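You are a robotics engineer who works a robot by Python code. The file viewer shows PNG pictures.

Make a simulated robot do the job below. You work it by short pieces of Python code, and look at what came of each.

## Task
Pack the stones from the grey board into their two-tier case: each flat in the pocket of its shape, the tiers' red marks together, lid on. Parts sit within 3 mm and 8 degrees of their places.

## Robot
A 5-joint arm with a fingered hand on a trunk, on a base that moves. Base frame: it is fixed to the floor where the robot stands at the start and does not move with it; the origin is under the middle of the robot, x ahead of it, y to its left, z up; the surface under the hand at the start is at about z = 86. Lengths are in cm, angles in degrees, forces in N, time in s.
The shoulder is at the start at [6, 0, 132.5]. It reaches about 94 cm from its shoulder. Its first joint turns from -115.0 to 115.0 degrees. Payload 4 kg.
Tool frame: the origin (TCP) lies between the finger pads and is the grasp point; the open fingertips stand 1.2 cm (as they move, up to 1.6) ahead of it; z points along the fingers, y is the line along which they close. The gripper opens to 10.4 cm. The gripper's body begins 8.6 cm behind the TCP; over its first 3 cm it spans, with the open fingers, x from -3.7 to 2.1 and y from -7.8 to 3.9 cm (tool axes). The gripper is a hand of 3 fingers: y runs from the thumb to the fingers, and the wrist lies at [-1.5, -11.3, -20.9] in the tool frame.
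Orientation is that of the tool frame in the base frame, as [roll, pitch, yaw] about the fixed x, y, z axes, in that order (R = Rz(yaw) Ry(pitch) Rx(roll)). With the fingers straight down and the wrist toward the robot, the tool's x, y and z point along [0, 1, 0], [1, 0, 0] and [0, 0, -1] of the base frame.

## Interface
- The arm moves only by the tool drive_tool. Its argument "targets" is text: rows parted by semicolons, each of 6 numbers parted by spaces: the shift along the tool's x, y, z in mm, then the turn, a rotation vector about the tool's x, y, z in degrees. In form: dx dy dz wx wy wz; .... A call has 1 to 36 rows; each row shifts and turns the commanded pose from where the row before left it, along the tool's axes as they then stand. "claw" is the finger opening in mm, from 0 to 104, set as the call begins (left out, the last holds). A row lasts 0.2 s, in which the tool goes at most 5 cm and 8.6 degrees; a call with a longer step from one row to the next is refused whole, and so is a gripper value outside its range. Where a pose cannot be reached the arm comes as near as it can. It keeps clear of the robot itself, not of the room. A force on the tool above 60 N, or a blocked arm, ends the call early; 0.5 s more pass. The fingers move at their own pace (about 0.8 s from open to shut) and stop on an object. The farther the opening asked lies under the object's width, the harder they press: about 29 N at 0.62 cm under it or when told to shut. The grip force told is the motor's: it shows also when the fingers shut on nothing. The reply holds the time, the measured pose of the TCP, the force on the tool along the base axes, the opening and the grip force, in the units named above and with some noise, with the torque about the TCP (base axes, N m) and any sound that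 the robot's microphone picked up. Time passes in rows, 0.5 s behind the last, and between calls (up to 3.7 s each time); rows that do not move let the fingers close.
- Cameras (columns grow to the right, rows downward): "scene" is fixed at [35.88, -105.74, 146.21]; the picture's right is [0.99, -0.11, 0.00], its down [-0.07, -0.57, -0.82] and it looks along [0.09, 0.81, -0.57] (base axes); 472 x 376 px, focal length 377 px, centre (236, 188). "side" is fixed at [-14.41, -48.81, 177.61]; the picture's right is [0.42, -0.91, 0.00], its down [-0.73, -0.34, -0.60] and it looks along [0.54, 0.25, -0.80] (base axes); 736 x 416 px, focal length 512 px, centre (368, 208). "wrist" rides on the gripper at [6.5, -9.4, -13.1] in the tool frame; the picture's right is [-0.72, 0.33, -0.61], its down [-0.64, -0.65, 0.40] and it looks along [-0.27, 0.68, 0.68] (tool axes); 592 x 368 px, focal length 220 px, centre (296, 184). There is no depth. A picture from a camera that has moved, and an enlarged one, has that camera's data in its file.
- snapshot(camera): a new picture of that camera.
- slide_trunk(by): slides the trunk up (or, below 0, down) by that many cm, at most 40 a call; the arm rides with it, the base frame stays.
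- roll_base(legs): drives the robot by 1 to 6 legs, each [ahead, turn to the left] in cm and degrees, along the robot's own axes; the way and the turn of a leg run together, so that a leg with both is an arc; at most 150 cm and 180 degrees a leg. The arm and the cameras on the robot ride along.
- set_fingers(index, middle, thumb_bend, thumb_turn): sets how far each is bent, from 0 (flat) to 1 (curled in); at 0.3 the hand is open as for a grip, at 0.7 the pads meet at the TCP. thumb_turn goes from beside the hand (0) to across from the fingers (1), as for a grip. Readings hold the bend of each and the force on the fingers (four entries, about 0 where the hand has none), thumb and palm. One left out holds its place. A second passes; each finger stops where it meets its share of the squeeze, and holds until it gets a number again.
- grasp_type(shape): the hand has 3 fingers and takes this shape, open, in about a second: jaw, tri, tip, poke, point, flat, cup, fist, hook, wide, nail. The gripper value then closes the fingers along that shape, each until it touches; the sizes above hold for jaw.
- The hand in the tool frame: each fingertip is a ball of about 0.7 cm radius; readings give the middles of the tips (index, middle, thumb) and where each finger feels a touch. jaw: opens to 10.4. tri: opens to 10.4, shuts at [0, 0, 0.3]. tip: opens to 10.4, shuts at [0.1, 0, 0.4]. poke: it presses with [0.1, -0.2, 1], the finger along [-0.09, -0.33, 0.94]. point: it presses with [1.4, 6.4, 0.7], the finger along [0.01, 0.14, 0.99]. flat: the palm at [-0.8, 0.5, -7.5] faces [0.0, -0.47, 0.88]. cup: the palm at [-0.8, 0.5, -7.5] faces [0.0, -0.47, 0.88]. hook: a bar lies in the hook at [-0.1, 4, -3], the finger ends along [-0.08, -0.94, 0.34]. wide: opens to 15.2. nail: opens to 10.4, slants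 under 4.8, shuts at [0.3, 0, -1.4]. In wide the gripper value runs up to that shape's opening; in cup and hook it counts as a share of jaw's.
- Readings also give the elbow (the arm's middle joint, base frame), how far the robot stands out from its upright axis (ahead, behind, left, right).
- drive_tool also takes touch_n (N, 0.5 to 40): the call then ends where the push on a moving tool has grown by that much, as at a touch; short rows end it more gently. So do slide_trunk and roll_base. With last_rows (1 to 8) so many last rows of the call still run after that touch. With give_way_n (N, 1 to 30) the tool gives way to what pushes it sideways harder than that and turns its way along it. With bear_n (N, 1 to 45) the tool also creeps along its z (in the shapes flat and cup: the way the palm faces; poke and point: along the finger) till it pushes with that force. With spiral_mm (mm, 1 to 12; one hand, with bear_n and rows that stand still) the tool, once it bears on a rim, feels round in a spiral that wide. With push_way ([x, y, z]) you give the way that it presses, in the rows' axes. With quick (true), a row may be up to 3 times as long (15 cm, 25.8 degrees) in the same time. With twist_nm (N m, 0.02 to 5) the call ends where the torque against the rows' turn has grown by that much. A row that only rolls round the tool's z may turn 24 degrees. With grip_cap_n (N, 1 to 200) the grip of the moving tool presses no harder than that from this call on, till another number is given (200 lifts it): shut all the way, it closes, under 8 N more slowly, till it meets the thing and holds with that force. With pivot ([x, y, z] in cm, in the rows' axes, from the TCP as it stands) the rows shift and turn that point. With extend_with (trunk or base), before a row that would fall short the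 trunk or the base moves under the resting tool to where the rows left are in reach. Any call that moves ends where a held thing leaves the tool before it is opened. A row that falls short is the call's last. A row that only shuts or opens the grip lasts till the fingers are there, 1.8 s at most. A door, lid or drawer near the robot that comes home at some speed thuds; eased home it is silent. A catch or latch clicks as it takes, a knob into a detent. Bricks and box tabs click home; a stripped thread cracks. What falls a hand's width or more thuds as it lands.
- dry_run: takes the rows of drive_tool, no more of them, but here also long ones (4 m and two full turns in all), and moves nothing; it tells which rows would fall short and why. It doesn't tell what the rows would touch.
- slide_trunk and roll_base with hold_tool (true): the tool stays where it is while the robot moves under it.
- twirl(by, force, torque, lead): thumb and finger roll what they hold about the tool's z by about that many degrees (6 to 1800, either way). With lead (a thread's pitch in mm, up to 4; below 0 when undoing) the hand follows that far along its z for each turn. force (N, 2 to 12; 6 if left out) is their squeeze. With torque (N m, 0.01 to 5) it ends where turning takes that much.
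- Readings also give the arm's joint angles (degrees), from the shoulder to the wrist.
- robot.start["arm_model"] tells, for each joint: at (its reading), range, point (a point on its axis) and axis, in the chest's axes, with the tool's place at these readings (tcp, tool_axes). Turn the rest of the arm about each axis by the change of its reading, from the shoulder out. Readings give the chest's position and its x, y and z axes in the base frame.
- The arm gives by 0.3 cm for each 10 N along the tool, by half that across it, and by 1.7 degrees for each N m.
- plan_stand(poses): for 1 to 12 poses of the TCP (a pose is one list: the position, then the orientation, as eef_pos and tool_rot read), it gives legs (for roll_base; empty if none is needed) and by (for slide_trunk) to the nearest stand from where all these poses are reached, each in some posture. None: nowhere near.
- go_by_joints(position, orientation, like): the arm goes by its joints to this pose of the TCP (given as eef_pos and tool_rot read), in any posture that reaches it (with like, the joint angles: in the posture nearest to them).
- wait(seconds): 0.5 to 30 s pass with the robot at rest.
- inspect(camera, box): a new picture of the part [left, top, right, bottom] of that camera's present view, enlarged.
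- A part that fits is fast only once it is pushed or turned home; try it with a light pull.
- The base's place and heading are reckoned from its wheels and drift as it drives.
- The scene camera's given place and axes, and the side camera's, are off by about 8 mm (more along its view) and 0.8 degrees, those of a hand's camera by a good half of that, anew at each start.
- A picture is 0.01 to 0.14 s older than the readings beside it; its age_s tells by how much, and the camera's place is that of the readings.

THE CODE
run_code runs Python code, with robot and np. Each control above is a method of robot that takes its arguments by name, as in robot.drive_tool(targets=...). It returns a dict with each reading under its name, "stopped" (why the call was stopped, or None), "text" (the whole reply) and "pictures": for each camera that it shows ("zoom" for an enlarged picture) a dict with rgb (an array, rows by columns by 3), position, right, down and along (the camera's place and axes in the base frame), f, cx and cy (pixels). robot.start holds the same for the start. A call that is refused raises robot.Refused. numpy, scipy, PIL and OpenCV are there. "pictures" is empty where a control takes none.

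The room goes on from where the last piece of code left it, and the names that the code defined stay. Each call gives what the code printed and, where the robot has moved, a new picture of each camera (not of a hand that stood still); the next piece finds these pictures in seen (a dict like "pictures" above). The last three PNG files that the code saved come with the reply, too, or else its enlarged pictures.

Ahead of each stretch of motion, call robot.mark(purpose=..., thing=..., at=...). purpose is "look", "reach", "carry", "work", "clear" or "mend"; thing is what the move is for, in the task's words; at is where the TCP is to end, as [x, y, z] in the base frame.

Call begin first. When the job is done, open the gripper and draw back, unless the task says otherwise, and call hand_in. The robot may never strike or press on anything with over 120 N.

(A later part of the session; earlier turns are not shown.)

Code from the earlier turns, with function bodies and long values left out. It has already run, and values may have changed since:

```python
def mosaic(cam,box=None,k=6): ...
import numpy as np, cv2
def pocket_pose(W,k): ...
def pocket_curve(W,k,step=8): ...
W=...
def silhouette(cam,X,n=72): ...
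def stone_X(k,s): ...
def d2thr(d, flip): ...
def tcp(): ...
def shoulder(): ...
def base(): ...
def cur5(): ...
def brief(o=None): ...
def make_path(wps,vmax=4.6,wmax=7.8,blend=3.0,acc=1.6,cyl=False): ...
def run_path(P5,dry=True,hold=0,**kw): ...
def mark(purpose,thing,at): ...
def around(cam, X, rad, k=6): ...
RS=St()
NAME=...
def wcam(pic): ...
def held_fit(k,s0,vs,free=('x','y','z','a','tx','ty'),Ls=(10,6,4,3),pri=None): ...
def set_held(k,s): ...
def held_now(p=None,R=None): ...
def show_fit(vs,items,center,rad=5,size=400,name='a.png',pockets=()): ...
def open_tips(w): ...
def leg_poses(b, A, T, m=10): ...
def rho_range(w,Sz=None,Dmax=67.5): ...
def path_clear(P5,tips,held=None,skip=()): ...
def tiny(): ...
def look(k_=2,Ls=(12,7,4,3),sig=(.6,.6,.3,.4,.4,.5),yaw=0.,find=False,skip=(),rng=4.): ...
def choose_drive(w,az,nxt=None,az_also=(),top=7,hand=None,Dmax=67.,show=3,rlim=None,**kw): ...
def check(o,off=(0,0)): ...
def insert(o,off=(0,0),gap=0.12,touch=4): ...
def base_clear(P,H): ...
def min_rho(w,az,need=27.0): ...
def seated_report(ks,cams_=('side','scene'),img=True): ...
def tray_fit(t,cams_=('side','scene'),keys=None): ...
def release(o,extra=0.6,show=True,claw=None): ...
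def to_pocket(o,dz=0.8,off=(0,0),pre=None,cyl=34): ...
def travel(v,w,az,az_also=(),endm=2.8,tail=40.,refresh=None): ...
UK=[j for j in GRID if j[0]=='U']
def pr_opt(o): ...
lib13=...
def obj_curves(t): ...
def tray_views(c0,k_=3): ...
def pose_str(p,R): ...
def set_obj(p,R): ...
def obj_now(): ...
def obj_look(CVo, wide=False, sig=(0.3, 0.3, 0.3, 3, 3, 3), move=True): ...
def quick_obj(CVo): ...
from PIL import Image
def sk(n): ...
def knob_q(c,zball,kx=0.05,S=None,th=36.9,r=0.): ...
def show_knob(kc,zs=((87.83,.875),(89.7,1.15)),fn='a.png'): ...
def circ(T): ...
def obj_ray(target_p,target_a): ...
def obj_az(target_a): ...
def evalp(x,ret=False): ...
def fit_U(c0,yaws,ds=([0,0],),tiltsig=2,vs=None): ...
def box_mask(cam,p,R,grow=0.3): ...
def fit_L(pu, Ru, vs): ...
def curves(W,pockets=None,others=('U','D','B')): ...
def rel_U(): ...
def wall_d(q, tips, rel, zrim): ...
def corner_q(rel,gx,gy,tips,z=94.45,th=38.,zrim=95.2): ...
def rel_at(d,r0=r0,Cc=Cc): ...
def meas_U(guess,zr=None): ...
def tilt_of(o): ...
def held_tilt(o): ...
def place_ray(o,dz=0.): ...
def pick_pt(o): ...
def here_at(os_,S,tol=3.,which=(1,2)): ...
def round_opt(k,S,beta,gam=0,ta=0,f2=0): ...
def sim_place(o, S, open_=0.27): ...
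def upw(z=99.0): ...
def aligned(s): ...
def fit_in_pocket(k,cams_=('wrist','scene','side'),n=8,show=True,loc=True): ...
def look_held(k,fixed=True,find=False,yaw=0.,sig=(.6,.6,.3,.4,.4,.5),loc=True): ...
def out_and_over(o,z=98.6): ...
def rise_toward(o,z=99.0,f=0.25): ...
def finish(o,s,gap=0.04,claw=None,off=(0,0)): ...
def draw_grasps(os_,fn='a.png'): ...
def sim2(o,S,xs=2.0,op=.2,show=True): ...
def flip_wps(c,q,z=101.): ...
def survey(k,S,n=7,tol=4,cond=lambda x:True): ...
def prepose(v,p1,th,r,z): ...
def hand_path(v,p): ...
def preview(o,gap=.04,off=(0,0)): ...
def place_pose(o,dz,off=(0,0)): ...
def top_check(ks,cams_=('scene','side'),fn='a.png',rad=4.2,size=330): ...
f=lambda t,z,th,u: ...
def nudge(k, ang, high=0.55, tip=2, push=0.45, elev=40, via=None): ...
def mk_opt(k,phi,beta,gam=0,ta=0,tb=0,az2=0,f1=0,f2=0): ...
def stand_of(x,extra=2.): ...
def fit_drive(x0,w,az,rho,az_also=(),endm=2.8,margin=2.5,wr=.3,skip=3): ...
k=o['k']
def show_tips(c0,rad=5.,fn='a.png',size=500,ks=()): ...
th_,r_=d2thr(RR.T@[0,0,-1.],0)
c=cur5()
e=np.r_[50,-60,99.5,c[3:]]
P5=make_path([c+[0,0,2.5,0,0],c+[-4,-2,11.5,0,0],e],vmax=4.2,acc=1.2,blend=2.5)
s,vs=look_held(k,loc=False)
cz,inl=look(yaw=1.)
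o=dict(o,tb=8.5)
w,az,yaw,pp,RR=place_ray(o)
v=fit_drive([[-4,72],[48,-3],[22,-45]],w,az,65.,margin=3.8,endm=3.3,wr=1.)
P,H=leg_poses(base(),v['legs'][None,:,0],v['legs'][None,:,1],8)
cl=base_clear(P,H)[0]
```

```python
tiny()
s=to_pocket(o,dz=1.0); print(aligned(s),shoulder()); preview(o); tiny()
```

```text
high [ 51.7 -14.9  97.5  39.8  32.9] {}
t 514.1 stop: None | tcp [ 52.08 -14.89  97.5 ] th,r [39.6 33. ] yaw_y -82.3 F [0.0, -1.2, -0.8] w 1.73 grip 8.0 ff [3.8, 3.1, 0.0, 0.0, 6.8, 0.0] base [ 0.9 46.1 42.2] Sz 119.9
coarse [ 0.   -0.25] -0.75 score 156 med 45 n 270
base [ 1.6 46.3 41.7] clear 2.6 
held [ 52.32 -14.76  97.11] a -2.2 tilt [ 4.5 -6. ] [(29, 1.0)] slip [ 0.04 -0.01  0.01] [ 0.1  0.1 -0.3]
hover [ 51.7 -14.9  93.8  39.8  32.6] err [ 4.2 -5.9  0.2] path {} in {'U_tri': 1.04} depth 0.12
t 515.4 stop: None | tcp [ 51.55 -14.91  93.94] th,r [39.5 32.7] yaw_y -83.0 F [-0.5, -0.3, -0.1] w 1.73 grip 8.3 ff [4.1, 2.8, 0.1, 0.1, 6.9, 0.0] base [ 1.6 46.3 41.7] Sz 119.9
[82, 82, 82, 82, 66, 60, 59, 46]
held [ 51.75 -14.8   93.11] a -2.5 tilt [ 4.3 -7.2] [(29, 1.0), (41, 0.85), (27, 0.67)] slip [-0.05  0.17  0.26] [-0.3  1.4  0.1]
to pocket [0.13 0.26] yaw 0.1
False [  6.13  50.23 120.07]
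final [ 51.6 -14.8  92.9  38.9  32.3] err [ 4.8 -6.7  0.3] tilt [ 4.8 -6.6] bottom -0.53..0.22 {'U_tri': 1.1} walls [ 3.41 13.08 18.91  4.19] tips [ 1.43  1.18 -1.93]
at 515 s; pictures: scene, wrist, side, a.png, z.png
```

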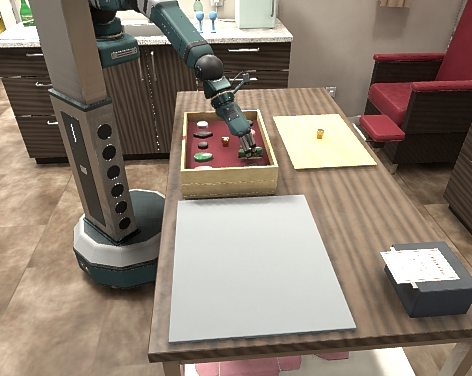

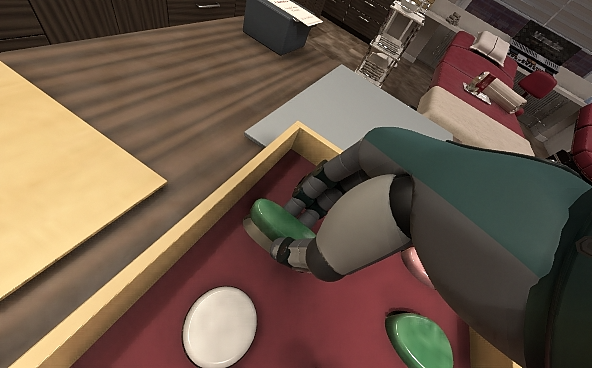

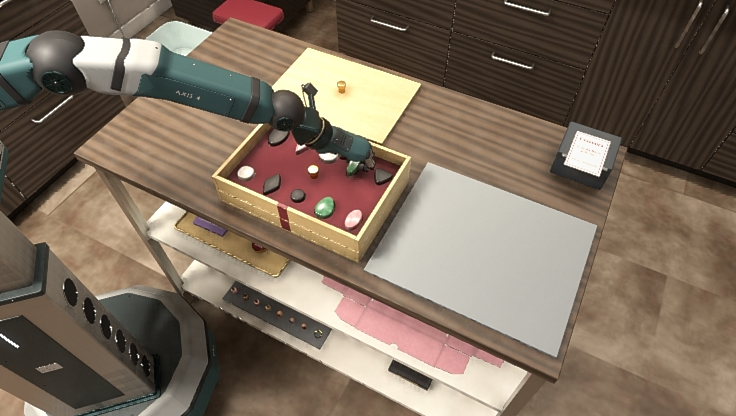

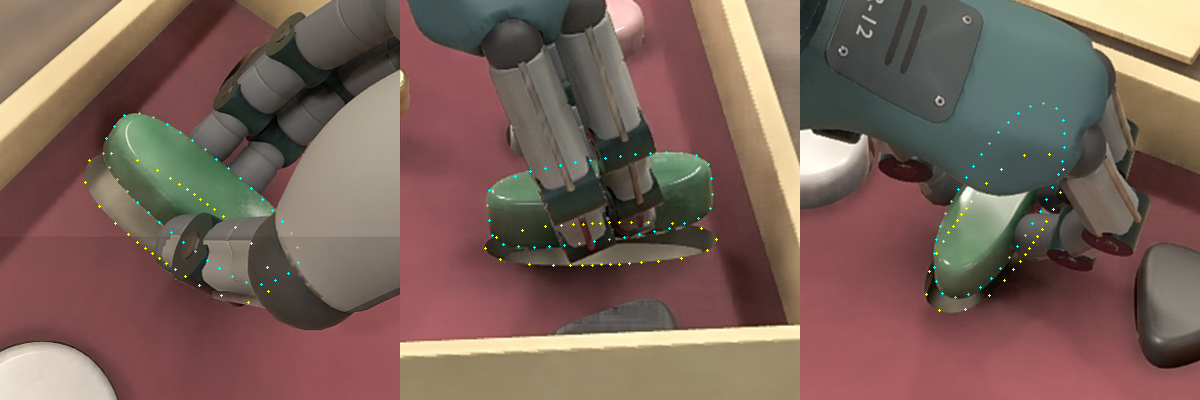

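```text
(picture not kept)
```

```python
tiny()
p,R=tcp(); s0=held_now(); c0=s0['p']
vs2=[around('scene',p,5),around('side',p,5)]
res=[]
for d in ([0,0,0],[0,.15,0],[0,.25,.2],[0,-.1,.15]):
    s1=dict(s0); s1['p']=s0['p']+d
    t=held_fit(k,s1,vs2,Ls=(9,5,3),pri=dict(tx=1.5,ty=3,a=2,z=.3)); print((t['p']-s0['p']).round(2),round(t['a'],1),t['tilt'].round(1),t['fit']); res.append(t)
t=max(res,key=lambda t:sum(n*f for n,f in t['fit']))
ims=[]
for cam,cc,rad in ((vs2[1],c0+[-2,0,-1],2.6),(vs2[0],c0+[0,0,-.8],4.4),(wcam(mosaic('wrist',[225,180,305,260],k=6)),c0+[2,0,-1],3.)):
    size=520; uv=cam.proj(cc); sc=rad*cam.f/((cc-cam.p)@cam.R[:,2]); M=np.array([[size/(2*sc),0,size/2-uv[0]*size/(2*sc)],[0,size/(2*sc),size/2-uv[1]*size/(2*sc)]])
    im=cv2.warpAffine(cam.rgb,M,(size,size),flags=cv2.INTER_CUBIC); im=np.clip((im/255.)**.65*255,0,255).astype(np.uint8)
    for P in silhouette(cam,stone_X(k,t),50)[0]: cv2.circle(im,tuple((M@[P[0],P[1],1]).round().astype(int)),1,(0,255,255),-1)
    for P in cam.proj(pocket_curve(W,k)[0])[::2]: cv2.circle(im,tuple((M@[P[0],P[1],1]).round().astype(int)),1,(255,255,0),-1)
    ims.append(im)
Image.fromarray(np.hstack(ims)).save('a.png'); print(t['p'],pocket_pose(W,k)); tiny()
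```

```text
[-0.   -0.01 -0.  ] -2.9 [ 4.2 -7.6] [(41, 0.88), (27, 0.67)]
[-0.   -0.02 -0.  ] -3.0 [ 4.  -7.7] [(41, 0.88), (27, 0.7)]
[-0.01 -0.03  0.01] -3.2 [ 4.  -7.7] [(41, 0.85), (27, 0.7)]
[-0.   -0.02  0.  ] -2.9 [ 4.1 -7.7] [(41, 0.88), (27, 0.7)]
[ 51.74 -14.82  93.11] (array([ 51.87, -14.54,  91.43]), np.float64(-2.361826983829972))
at 515 s; pictures: a.png, z.png
```

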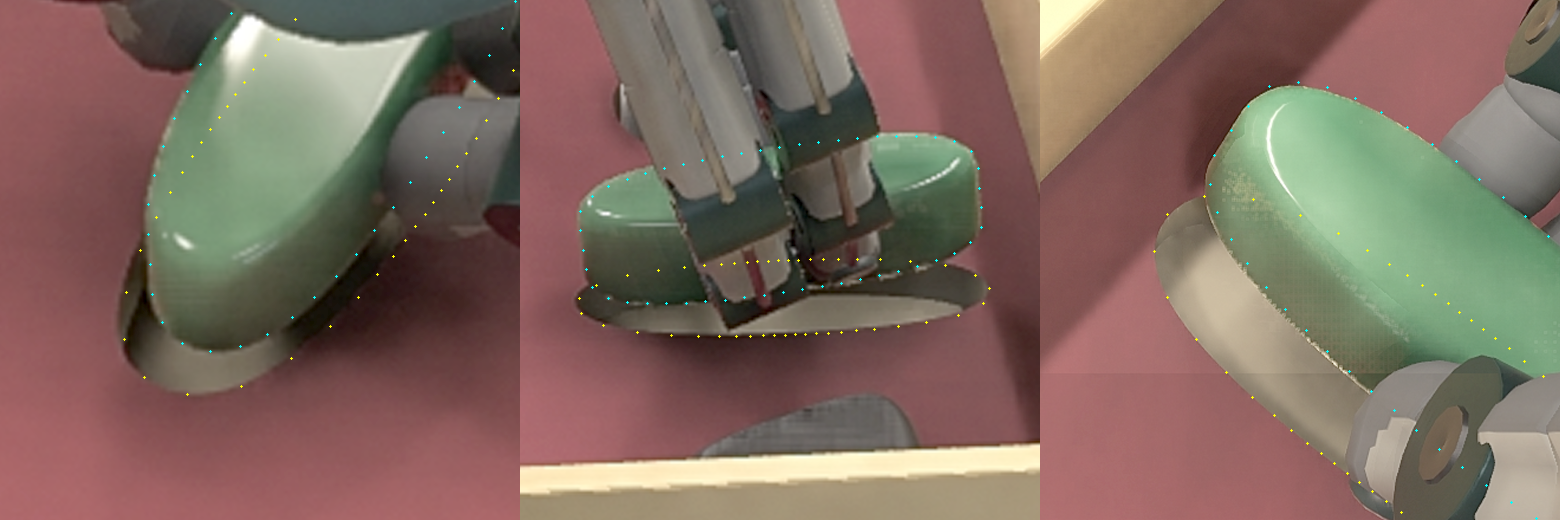

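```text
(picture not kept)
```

```python
tiny()
set_held(k,t); o=dict(o,wy=3.)
insert(o,gap=0.04,off=(-0.03,-0.02),touch=5)
s=check(o); print(stone_X(k,s)[:,2].min()-W['Uin']); tiny()
```

```text
insert [ 0.06  0.21 -0.99 -1.02 -1.59] err [ 4.4 -6.3  0.6] depth 0.50 {'U_tri': 1.08}
t 516.4 stop: None | tcp [ 51.48 -14.97  93.06] th,r [38.9 30.9] yaw_y -81.6 F [1.8, 0.1, 4.5] w 1.83 grip 7.9 ff [4.1, 7.8, 0.0, 0.1, 7.3, 0.0] base [ 1.6 46.3 41.7] Sz 119.9
reached dz 0.15 dF [2.3 0.4 4.6]
[83, 83, 83, 82, 82, 68, 66, 66]
held [ 51.73 -14.51  92.36] a -1.9 tilt [ 4.  -5.6] [(30, 0.93), (40, 0.9), (27, 0.67)] slip [ 0.03 -0.03  0.01] [-0.  -0.8  0.3]
to pocket [ 0.15 -0.03] yaw -0.4
-0.22831172491322604
at 516 s; pictures: scene, wrist, side, a.png, z.png
```

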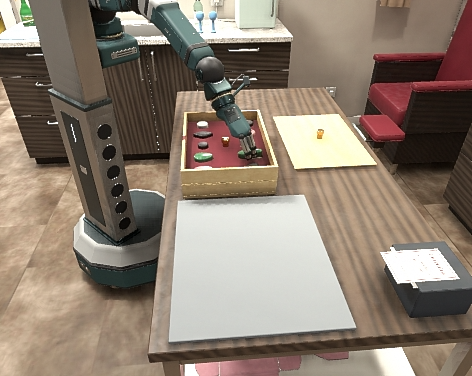

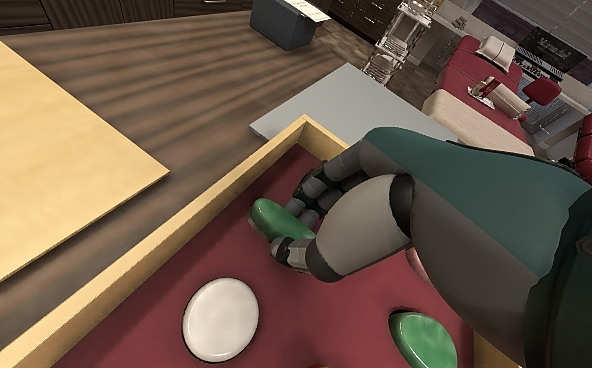

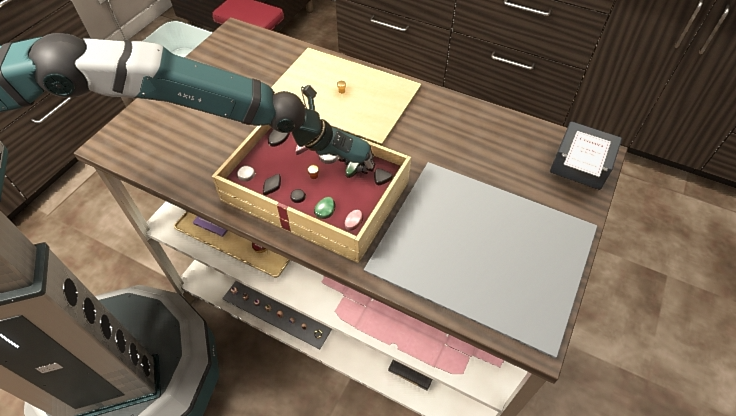

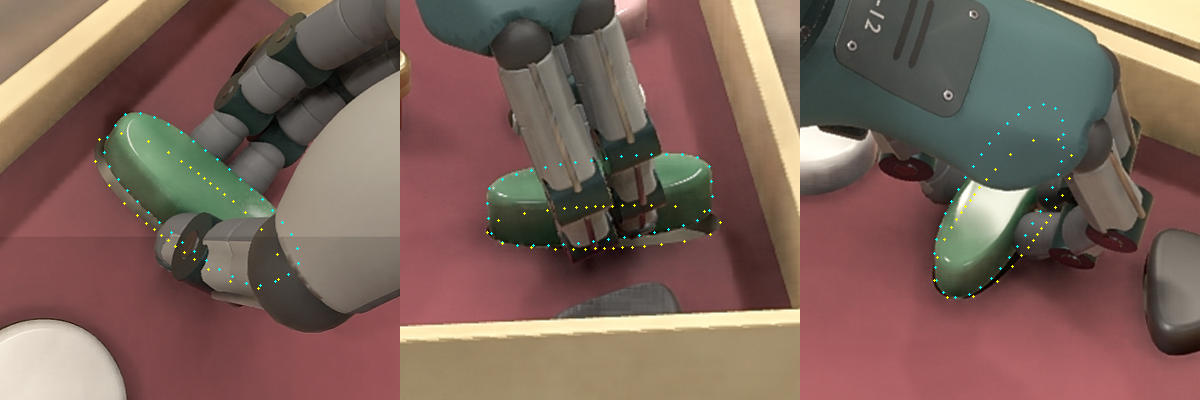

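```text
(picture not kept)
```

```python
tiny()
release(o,claw=30); look(); top_check([o['k']],cams_=('wrist','scene','side'),fn='d.png',size=400); tiny()
```

```text
t 518.5 stop: None | tcp [ 51.53 -14.77  93.17] th,r [38.8 31. ] yaw_y -81.8 F [0.5, -0.6, 1.5] w 2.79 grip 0.1 ff [0.0, 0.8, 0.1, 0.0, 0.1, 0.0] base [ 1.7 46.5 41.7] Sz 119.9
[[0.66, 1.96, 0.39], [-0.95, 1.78, 0.4], [0.0, -2.35, 0.29]]
at 519 s; pictures: scene, wrist, side, a.png, d.png, z.png
```

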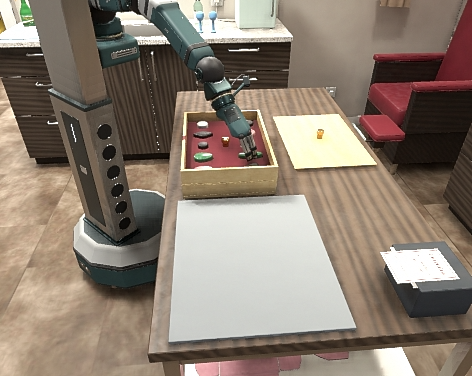

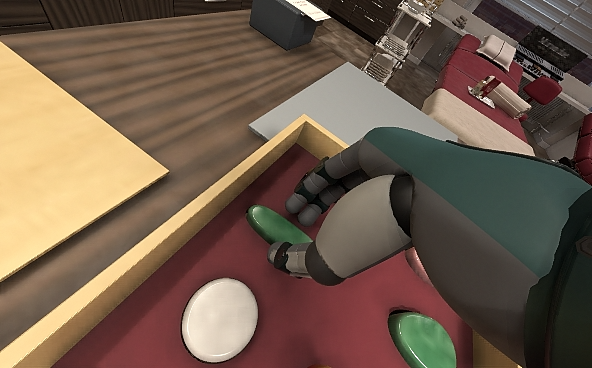

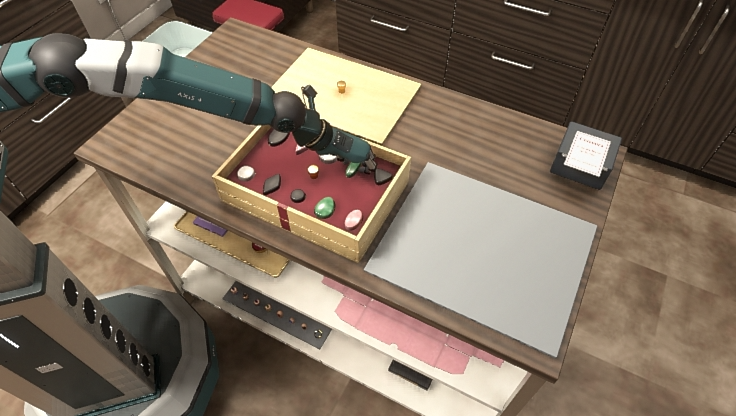

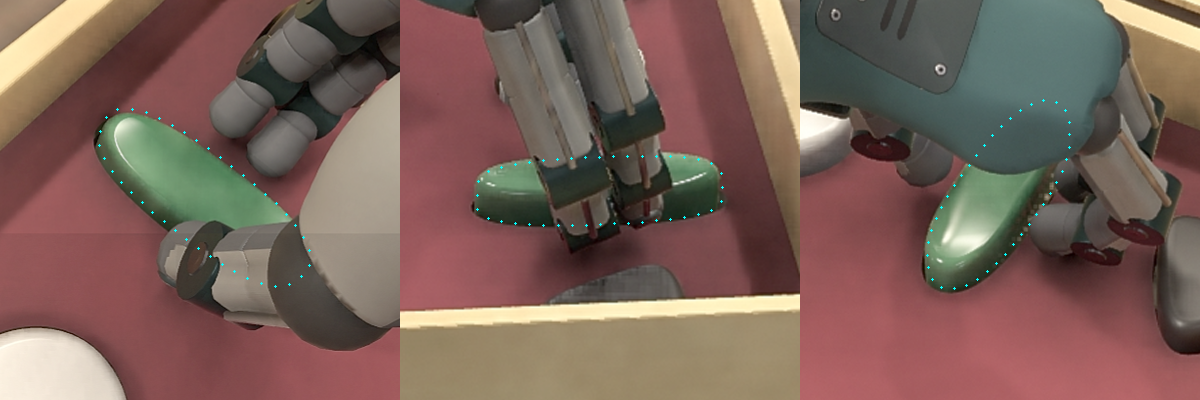

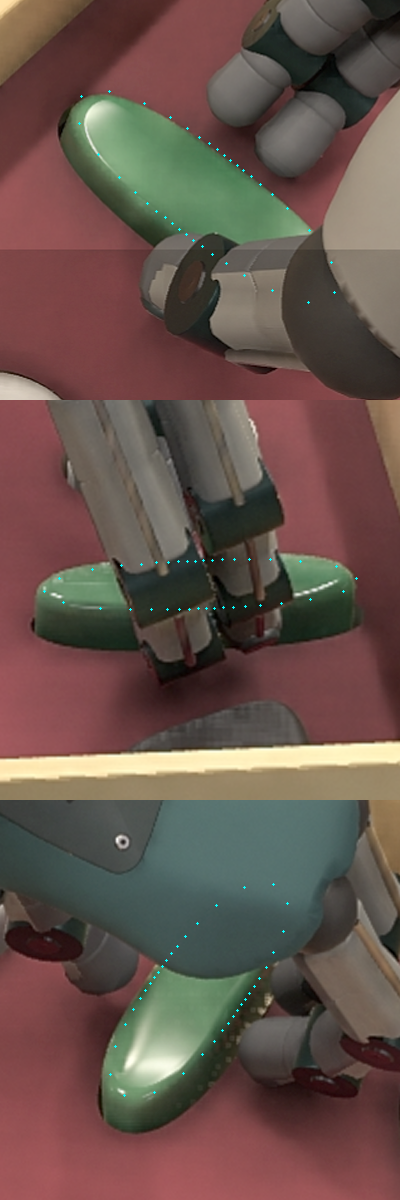

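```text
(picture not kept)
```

```python
tiny()
c=cur5(); S=shoulder(); e=np.r_[S[:2]+66*np.array([np.cos(np.radians(-8)),np.sin(np.radians(-8))]),99.5,36.9,0]
a=c+[0,0,1.5,0,0]; up=c+[0,1,6,0,-3]
P5=make_path([a,up,e],vmax=4.6,blend=2.,cyl=40); print(path_clear(P5,open_tips(3.4)))
mark('clear',NAME['U_long'],e[:3]); run_path(P5,claw=34); RS.claw=34; brief()
Wx=tray_fit('U'); 
top_check(['U_oval','U_tear','U_round','U_long','U_tri'],fn='a.png',size=310); top_check(['U_sq','U_dia','U_small','U_egg','U_ell'],fn='d.png',size=310)
seated_report(UK); tiny()
```

```text
{'U_long': 0.86, 'U_tri': 0.79}
t 522.5 stop: None | tcp [71.6  41.54 99.12] th,r [36.9  0.2] yaw_y -9.2 F [1.0, -0.5, 0.2] w 3.5 grip 0.0 ff [0.0, 0.1, 0.0, 0.0, 0.0, 0.0] base [ 1.7 46.5 41.7] Sz 119.9
tray U {'Ux': 0.0, 'Uy': 0.01, 'Ua': -0.0} inl 0.99
U_oval off [ 0.02 -0.1  -0.03] yaw -1.2 tilt [ 1.6 -0.6] [(34, 1.0), (33, 1.0)]
U_tear off [0.12 0.01 0.06] yaw -1.6 tilt [-0.5  0.6] [(36, 1.0), (33, 1.0)]
U_round off [-0.01  0.05  0.02] yaw 0.0 tilt [0.1 0.3] [(34, 1.0), (32, 1.0)]
U_long off [-0.08  0.06  0.08] yaw 1.2 tilt [-2.1  0.1] [(34, 0.94), (35, 1.0)]
U_tri off [-0.12  0.02 -0.02] yaw -0.8 tilt [ 0.5 -0.3] [(33, 1.0), (28, 0.96)]
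U_sq off [-0.   -0.02  0.03] yaw 1.7 tilt [ 0.2 -0. ] [(33, 1.0), (29, 1.0)]
U_dia off [ 0.04 -0.11  0.04] yaw -0.0 tilt [-0.7 -0.3] [(34, 0.97), (32, 1.0)]
U_small off [-0.06  0.06 -0.02] yaw 0.0 tilt [ 1.3 -0.4] [(32, 1.0), (29, 1.0)]
U_egg off [-0.03  0.04  0.01] yaw 4.8 tilt [ 0.8 -0.6] [(34, 1.0), (33, 1.0)]
U_ell off [-0.11  0.04  0.04] yaw -0.7 tilt [-0.4  0.7] [(34, 1.0), (30, 1.0)]
at 523 s; pictures: scene, wrist, side, a.png, d.png, z.png
```

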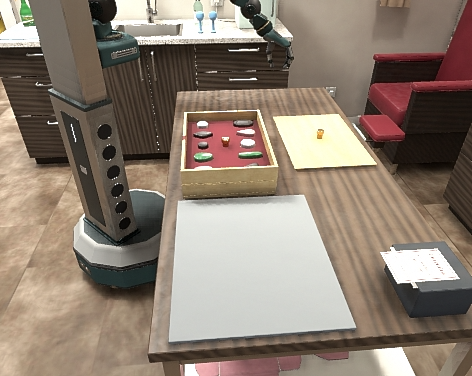

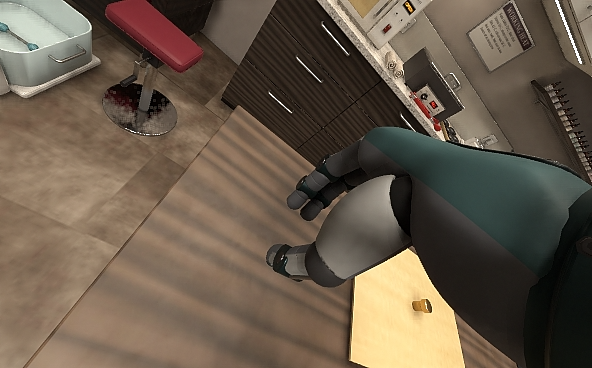

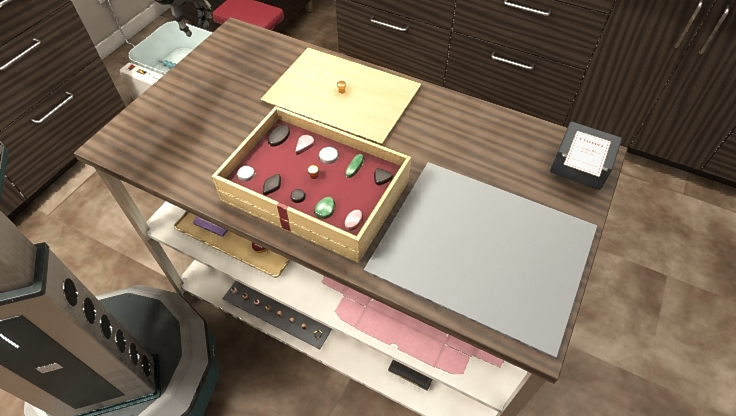

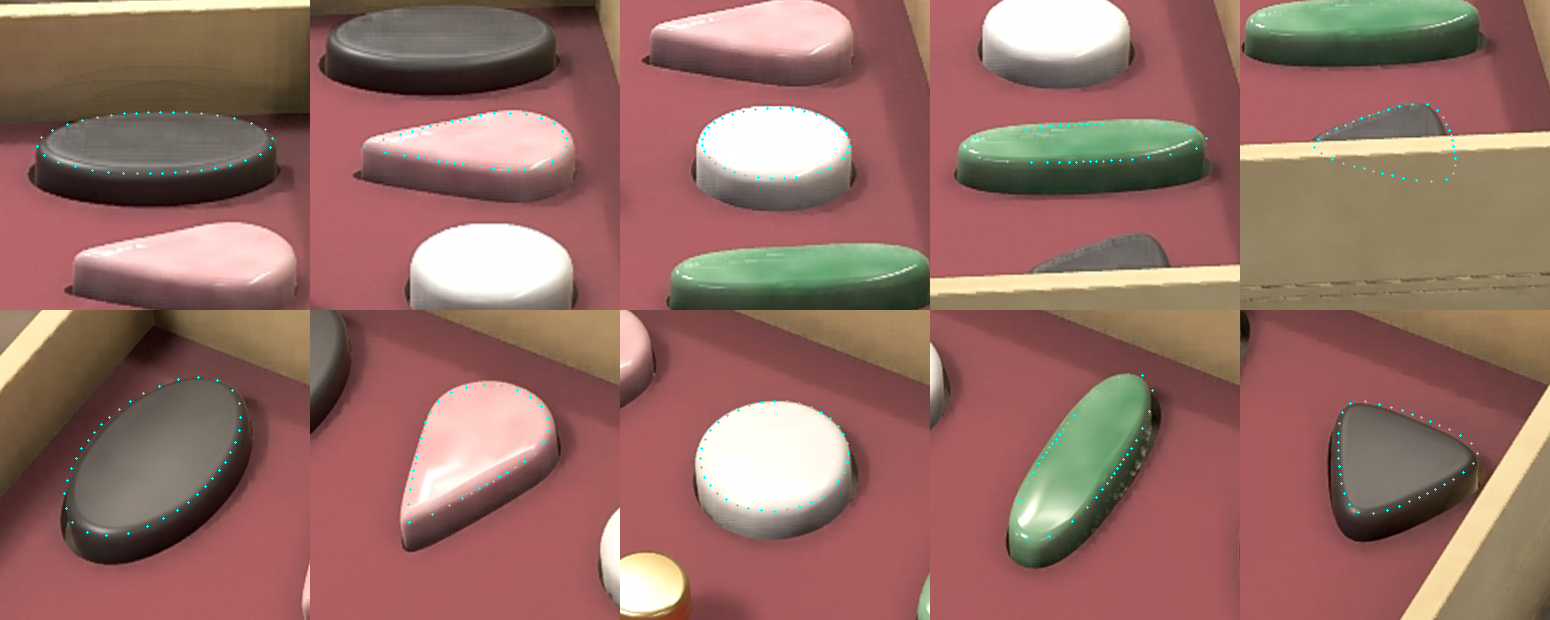

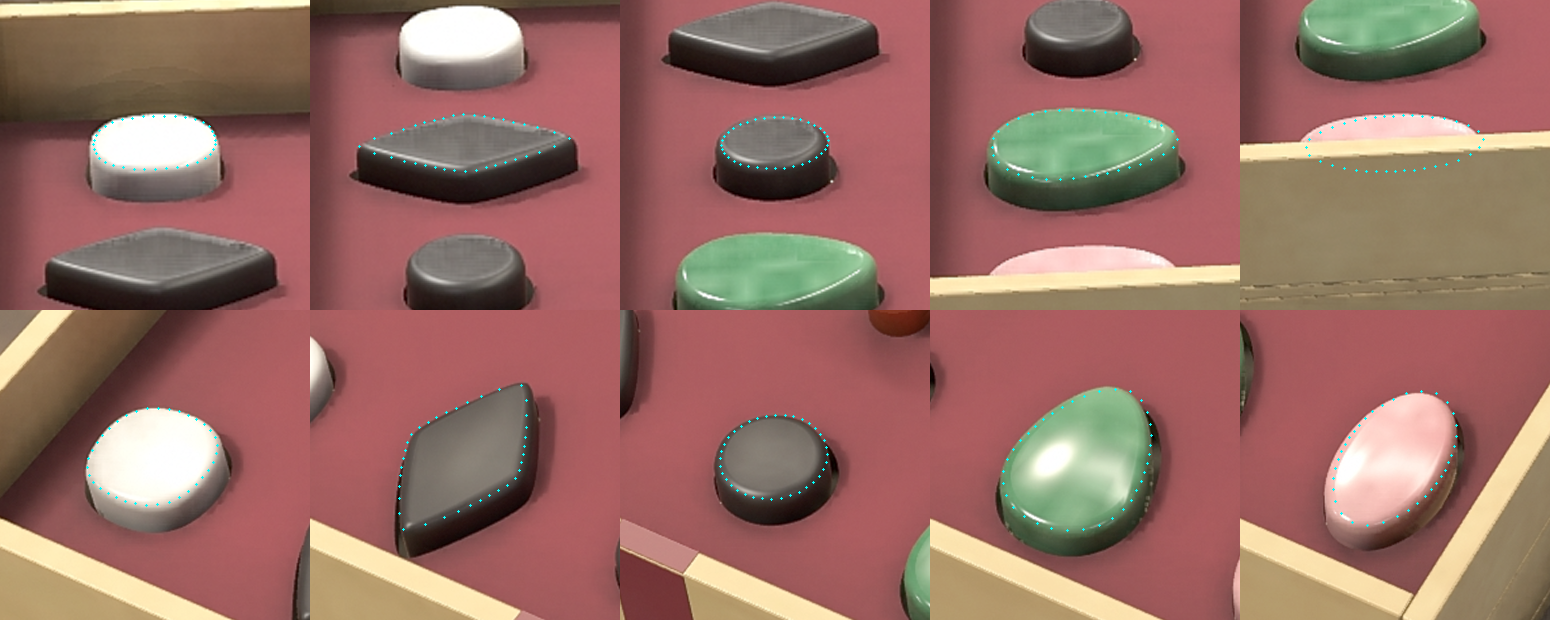

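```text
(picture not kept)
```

```python
tiny()
import inspect as _i, time
print(brief() if False else '')
print({k:(round(v,3) if isinstance(v,float) else v) for k,v in W.items()})
print(tcp(),base(),shoulder(),cur5())
tiny()
```

```text

{'Lx': np.float64(45.527), 'Ly': np.float64(-7.44), 'La': np.float64(-2.379), 'Lz': np.float64(90.231), 'Lin': np.float64(87.964), 'Ux': np.float64(45.611), 'Uy': np.float64(-7.515), 'Ua': np.float64(-2.362), 'Uz': np.float64(94.635), 'Uin': np.float64(91.428), 'hx': np.float64(12.23), 'hy': np.float64(17.699), 'wall': np.float64(0.776), 'Lr0': np.float64(5.736), 'Lr1': np.float64(-5.711), 'Lp': np.float64(8.458), 'Ur0': np.float64(6.547), 'Ur1': np.float64(-6.496), 'Up': np.float64(6.773), 'Ly0': np.float64(-0.018), 'Uy0': np.float64(0.008), 'sc': 1.0, 'Dx': np.float64(77.438), 'Dy': np.float64(1.991), 'Da': np.float64(-1.582), 'Dz': np.float64(87.013), 'Dhx': np.float64(12.31), 'Dhy': np.float64(17.702), 'Bx': np.float64(46.854), 'By': np.float64(-46.839), 'Ba': np.float64(-2.367), 'Bz': np.float64(86.803), 'Bhx': np.float64(16.398), 'Bhy': np.float64(19.866)}
(array([71.6 , 41.54, 99.12]), array([[ 0.16,  0.99, -0.  ],
       [ 0.99, -0.16,  0.  ],
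       [ 0.  , -0.  , -1.  ]])) [ 1.7  46.5  41.68] [  6.18  50.48 120.18] [71.6  41.54 99.12 36.9   0.18]
at 523 s; pictures: z.png
```

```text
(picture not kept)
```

```python
tiny()
import dis
src=None
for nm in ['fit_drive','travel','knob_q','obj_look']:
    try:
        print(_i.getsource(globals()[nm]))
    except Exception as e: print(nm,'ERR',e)
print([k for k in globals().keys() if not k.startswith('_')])
tiny()
```

```text
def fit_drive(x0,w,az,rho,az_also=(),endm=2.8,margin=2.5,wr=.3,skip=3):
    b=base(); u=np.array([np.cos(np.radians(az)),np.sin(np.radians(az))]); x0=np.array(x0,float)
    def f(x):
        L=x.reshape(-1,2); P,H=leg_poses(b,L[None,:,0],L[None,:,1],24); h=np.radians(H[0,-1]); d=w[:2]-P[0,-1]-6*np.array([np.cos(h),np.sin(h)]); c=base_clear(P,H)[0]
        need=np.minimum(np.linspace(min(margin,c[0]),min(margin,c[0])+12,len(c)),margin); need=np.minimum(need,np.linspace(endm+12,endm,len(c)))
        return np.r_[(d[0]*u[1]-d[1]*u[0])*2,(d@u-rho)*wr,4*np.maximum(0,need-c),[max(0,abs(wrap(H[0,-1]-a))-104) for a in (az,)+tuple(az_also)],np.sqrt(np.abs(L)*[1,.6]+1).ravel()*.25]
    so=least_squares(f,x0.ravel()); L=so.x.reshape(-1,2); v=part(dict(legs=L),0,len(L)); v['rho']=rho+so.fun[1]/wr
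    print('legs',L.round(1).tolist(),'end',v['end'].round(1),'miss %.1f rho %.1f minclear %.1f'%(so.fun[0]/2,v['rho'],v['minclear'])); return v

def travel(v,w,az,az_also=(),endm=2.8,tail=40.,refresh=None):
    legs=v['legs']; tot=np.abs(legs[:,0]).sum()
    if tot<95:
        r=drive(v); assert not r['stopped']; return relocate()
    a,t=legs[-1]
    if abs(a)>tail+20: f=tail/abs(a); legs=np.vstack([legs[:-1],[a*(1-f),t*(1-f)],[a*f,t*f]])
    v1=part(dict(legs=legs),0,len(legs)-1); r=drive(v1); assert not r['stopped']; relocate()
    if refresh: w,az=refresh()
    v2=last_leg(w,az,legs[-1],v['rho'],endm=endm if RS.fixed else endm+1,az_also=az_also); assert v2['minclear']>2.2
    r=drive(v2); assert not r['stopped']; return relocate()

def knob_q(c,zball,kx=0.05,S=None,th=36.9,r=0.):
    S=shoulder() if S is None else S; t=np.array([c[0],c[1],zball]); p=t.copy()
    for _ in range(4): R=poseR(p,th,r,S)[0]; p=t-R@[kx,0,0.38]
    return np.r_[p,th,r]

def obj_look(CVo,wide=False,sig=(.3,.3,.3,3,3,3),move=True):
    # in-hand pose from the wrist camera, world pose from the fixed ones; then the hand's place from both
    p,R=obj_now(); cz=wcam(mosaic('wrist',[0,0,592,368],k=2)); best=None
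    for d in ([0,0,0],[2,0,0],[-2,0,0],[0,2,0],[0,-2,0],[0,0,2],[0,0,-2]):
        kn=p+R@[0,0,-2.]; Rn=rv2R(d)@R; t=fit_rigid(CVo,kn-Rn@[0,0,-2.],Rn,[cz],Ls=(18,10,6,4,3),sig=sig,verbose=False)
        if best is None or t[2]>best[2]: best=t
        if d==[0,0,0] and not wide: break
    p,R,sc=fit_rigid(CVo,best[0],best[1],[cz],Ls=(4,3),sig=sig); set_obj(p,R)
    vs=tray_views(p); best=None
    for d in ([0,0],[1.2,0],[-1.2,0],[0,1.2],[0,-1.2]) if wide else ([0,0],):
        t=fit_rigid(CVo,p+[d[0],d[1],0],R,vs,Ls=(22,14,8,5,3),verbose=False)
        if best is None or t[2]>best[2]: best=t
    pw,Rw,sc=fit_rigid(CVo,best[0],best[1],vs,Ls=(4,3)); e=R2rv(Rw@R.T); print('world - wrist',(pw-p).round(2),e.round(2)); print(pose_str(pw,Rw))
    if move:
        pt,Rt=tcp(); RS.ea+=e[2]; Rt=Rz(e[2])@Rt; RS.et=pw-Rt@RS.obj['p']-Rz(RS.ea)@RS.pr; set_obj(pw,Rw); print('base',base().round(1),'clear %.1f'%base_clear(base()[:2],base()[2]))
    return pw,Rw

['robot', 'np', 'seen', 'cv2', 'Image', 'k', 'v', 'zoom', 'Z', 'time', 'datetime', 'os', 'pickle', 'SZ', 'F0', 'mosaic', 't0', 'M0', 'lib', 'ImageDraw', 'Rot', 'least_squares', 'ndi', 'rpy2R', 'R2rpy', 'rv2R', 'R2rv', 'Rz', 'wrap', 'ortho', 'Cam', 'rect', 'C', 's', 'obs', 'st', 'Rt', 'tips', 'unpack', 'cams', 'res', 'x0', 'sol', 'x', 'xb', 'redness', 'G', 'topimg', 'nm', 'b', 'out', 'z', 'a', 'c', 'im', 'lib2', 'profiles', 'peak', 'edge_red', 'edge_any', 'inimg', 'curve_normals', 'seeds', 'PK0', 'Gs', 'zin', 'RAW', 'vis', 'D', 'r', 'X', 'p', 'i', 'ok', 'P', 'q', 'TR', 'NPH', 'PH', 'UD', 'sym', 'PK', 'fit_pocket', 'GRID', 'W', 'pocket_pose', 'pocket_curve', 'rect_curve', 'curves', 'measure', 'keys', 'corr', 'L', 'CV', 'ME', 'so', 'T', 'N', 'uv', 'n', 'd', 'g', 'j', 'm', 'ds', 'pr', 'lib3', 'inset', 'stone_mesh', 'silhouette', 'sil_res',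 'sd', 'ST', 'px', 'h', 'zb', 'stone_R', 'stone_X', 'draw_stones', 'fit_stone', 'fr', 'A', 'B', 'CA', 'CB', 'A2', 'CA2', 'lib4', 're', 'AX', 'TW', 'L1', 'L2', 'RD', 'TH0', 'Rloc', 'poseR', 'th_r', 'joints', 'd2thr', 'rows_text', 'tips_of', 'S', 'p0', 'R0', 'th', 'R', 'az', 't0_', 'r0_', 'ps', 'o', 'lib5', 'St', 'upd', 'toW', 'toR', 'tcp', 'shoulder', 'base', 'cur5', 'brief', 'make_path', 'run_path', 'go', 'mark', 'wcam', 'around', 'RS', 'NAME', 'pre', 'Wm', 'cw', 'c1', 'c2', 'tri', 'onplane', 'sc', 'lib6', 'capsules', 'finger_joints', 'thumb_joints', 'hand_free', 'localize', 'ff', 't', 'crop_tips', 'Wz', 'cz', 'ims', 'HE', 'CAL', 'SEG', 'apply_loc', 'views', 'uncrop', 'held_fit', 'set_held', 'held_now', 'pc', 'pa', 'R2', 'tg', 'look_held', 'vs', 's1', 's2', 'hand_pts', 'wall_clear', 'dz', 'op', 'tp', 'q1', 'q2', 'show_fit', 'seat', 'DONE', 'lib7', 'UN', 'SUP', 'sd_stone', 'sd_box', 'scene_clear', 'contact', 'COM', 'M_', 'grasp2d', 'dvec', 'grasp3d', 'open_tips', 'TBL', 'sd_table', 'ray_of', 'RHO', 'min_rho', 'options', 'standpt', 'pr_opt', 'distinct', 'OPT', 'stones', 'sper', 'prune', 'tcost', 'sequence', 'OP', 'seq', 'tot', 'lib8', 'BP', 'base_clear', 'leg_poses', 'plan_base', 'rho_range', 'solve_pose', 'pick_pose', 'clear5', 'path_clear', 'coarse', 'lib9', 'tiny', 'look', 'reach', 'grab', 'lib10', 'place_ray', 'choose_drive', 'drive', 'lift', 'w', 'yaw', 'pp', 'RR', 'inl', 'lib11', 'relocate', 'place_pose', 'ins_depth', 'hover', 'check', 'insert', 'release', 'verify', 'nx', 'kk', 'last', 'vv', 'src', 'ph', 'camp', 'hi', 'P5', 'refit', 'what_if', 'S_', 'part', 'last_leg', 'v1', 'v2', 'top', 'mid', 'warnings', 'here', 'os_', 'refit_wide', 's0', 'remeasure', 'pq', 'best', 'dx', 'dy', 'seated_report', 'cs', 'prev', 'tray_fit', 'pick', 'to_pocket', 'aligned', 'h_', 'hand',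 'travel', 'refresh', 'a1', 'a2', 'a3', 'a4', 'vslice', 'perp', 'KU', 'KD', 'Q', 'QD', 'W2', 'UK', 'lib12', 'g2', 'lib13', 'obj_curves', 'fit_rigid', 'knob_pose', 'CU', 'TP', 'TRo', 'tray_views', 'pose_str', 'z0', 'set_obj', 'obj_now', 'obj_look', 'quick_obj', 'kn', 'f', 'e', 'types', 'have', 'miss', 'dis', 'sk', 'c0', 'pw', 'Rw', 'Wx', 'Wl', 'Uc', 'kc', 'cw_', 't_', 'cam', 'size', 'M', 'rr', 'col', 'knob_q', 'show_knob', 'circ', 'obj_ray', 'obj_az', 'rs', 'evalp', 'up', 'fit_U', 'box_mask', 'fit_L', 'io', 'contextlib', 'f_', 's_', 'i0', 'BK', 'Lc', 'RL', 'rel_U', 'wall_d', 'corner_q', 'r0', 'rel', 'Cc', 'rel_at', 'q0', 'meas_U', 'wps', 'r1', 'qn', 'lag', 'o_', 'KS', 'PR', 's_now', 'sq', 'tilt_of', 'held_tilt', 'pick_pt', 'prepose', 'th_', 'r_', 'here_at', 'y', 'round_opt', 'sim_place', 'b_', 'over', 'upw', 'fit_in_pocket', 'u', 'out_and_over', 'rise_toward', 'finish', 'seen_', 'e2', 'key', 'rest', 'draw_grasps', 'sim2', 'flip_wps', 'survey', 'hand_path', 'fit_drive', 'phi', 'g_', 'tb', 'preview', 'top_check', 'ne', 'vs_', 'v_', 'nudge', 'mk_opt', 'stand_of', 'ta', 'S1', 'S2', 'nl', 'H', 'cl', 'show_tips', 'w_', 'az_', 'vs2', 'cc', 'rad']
at 523 s; pictures: z.png
```

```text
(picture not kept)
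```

```python
tiny()
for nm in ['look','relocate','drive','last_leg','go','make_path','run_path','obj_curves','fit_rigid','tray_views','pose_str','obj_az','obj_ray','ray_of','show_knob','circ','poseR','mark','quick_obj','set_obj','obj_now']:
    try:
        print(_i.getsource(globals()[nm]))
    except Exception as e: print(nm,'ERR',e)
for c in ['scene','side']:
    r=robot.snapshot(camera=c); Image.fromarray(r['pictures'][c]['rgb']).resize((r['pictures'][c]['rgb'].shape[1]*2,r['pictures'][c]['rgb'].shape[0]*2),Image.LANCZOS).save('a.png' if c=='scene' else 'd.png')
tiny()
```

```text
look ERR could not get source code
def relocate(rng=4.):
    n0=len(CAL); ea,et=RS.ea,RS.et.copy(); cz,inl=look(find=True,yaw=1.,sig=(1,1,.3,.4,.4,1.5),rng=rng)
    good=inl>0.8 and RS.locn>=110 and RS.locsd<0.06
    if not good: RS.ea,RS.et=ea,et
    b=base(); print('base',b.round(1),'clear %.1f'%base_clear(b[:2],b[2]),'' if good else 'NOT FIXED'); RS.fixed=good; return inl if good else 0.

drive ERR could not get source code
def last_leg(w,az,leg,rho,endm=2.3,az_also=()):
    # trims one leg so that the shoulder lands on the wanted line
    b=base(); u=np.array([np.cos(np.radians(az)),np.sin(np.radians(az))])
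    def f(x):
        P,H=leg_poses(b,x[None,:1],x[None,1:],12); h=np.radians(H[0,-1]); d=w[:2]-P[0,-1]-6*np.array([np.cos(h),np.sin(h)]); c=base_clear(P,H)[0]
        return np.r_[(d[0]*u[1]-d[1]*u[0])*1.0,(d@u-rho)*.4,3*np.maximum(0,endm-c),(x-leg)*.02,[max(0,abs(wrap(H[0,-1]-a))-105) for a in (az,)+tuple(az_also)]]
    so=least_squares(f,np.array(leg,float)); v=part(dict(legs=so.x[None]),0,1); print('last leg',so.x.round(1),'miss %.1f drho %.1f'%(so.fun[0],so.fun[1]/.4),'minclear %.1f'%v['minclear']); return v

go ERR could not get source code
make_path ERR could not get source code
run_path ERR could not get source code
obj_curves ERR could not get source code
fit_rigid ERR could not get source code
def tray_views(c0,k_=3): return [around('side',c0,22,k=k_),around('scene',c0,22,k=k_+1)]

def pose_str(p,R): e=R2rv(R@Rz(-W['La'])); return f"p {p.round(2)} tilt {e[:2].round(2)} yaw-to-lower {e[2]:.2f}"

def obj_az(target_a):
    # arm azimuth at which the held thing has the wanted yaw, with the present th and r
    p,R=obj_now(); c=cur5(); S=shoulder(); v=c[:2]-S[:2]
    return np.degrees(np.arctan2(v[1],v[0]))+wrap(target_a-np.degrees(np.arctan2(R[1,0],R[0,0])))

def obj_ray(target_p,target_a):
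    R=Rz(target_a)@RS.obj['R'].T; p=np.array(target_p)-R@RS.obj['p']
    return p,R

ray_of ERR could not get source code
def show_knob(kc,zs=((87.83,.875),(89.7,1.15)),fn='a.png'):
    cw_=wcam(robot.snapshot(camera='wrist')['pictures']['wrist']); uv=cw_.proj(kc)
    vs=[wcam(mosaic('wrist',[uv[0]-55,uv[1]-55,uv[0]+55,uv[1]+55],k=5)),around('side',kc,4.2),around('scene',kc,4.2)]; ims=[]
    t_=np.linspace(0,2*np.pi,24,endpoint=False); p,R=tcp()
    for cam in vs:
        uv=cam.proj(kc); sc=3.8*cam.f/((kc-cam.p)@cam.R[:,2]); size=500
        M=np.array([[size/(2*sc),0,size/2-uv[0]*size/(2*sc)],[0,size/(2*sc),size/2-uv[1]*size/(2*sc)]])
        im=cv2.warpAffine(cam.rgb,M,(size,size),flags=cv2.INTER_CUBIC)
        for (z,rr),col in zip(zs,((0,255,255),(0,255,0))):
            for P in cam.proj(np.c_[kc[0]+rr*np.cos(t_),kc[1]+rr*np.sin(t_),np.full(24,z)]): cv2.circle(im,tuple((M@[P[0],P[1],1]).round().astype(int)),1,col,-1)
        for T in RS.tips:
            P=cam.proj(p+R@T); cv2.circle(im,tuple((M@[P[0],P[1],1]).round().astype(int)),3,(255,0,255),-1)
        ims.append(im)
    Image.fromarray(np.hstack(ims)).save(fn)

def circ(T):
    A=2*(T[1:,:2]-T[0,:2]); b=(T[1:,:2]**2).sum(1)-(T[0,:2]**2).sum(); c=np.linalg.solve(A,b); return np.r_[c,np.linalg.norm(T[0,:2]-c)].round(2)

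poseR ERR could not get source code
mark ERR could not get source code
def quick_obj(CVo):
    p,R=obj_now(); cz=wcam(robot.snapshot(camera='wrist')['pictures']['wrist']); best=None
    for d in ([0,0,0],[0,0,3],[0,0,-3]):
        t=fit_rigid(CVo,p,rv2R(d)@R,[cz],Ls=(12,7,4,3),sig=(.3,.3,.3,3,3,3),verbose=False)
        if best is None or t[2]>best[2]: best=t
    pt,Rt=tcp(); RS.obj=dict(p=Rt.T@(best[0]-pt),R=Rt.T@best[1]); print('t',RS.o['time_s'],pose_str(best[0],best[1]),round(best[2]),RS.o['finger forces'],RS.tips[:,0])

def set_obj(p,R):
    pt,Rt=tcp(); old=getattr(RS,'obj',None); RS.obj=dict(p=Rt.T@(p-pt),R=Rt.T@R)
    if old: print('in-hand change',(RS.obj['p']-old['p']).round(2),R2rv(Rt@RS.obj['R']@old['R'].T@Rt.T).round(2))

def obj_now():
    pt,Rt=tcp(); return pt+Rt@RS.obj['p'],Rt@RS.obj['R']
at 523 s; pictures: a.png, d.png, z.png
```

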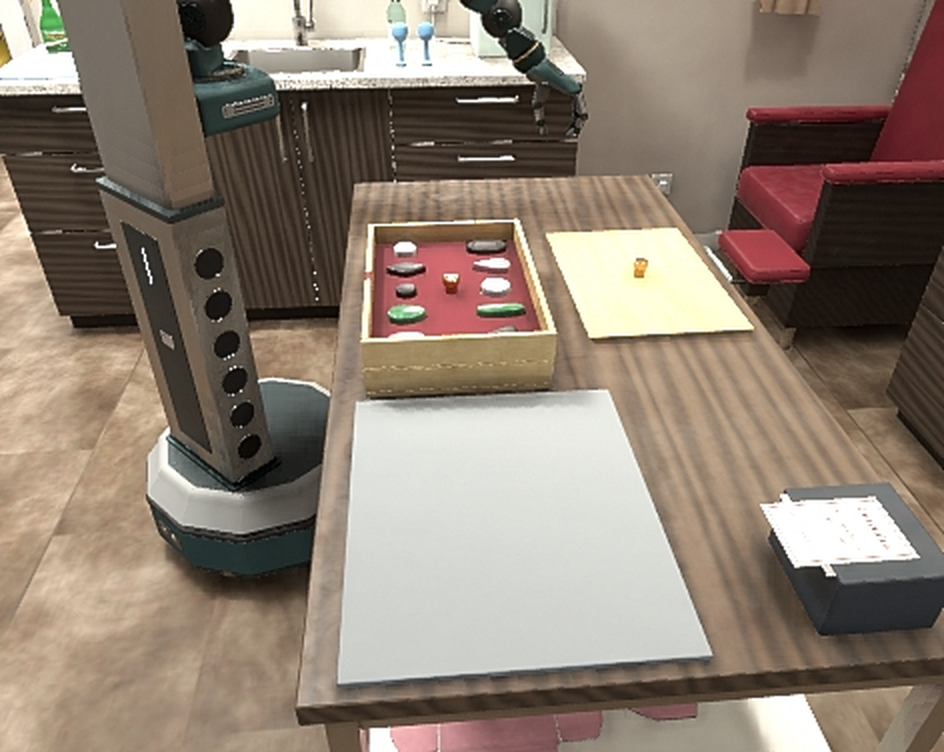

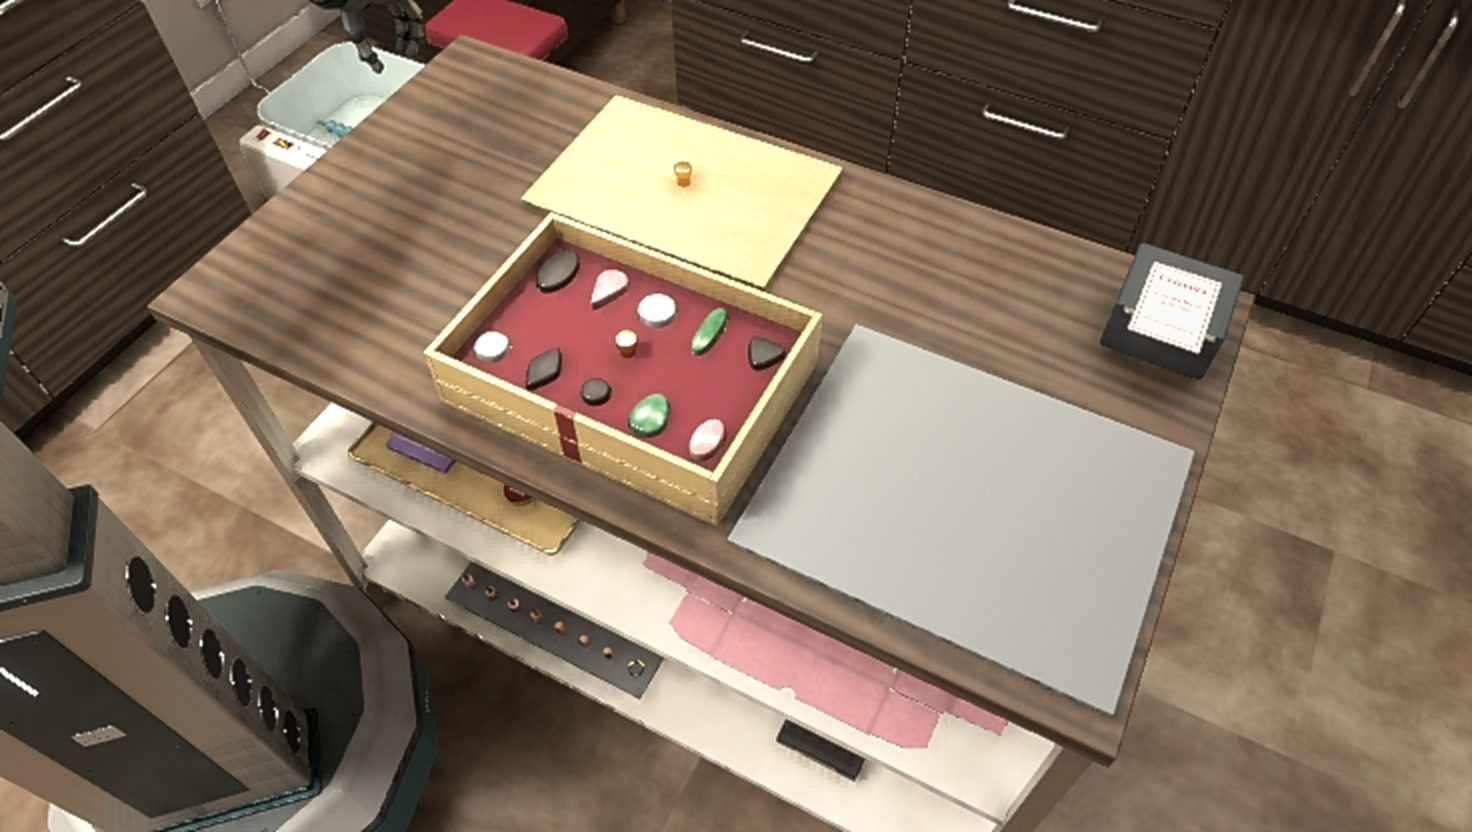

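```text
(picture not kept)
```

```python
tiny()
print(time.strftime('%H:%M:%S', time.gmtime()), RS.o['time_s'])
CD=obj_curves('D')
print(type(CD),len(CD))
for c_ in CD:
    print([ (np.array(x).shape if hasattr(x,'shape') else x) for x in (c_ if isinstance(c_,(tuple,list)) else c_.values())])
for nm in ['lib5','lib8','lib9','lib10','lib11','lib12','lib13']:
    o_=globals()[nm]; print(nm,type(o_),len(o_) if isinstance(o_,str) else '')
print(lib13 if isinstance(lib13,str) else '')
tiny()
```

```text
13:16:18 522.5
<class 'dict'> 1
Traceback (most recent call last):
  File "code207", line 6, in <module>
    print([ (np.array(x).shape if hasattr(x,'shape') else x) for x in (c_ if isinstance(c_,(tuple,list)) else c_.values())])
                                                                                                              ^^^^^^^^^
AttributeError: 'str' object has no attribute 'values'
at 523 s; pictures: z.png
```

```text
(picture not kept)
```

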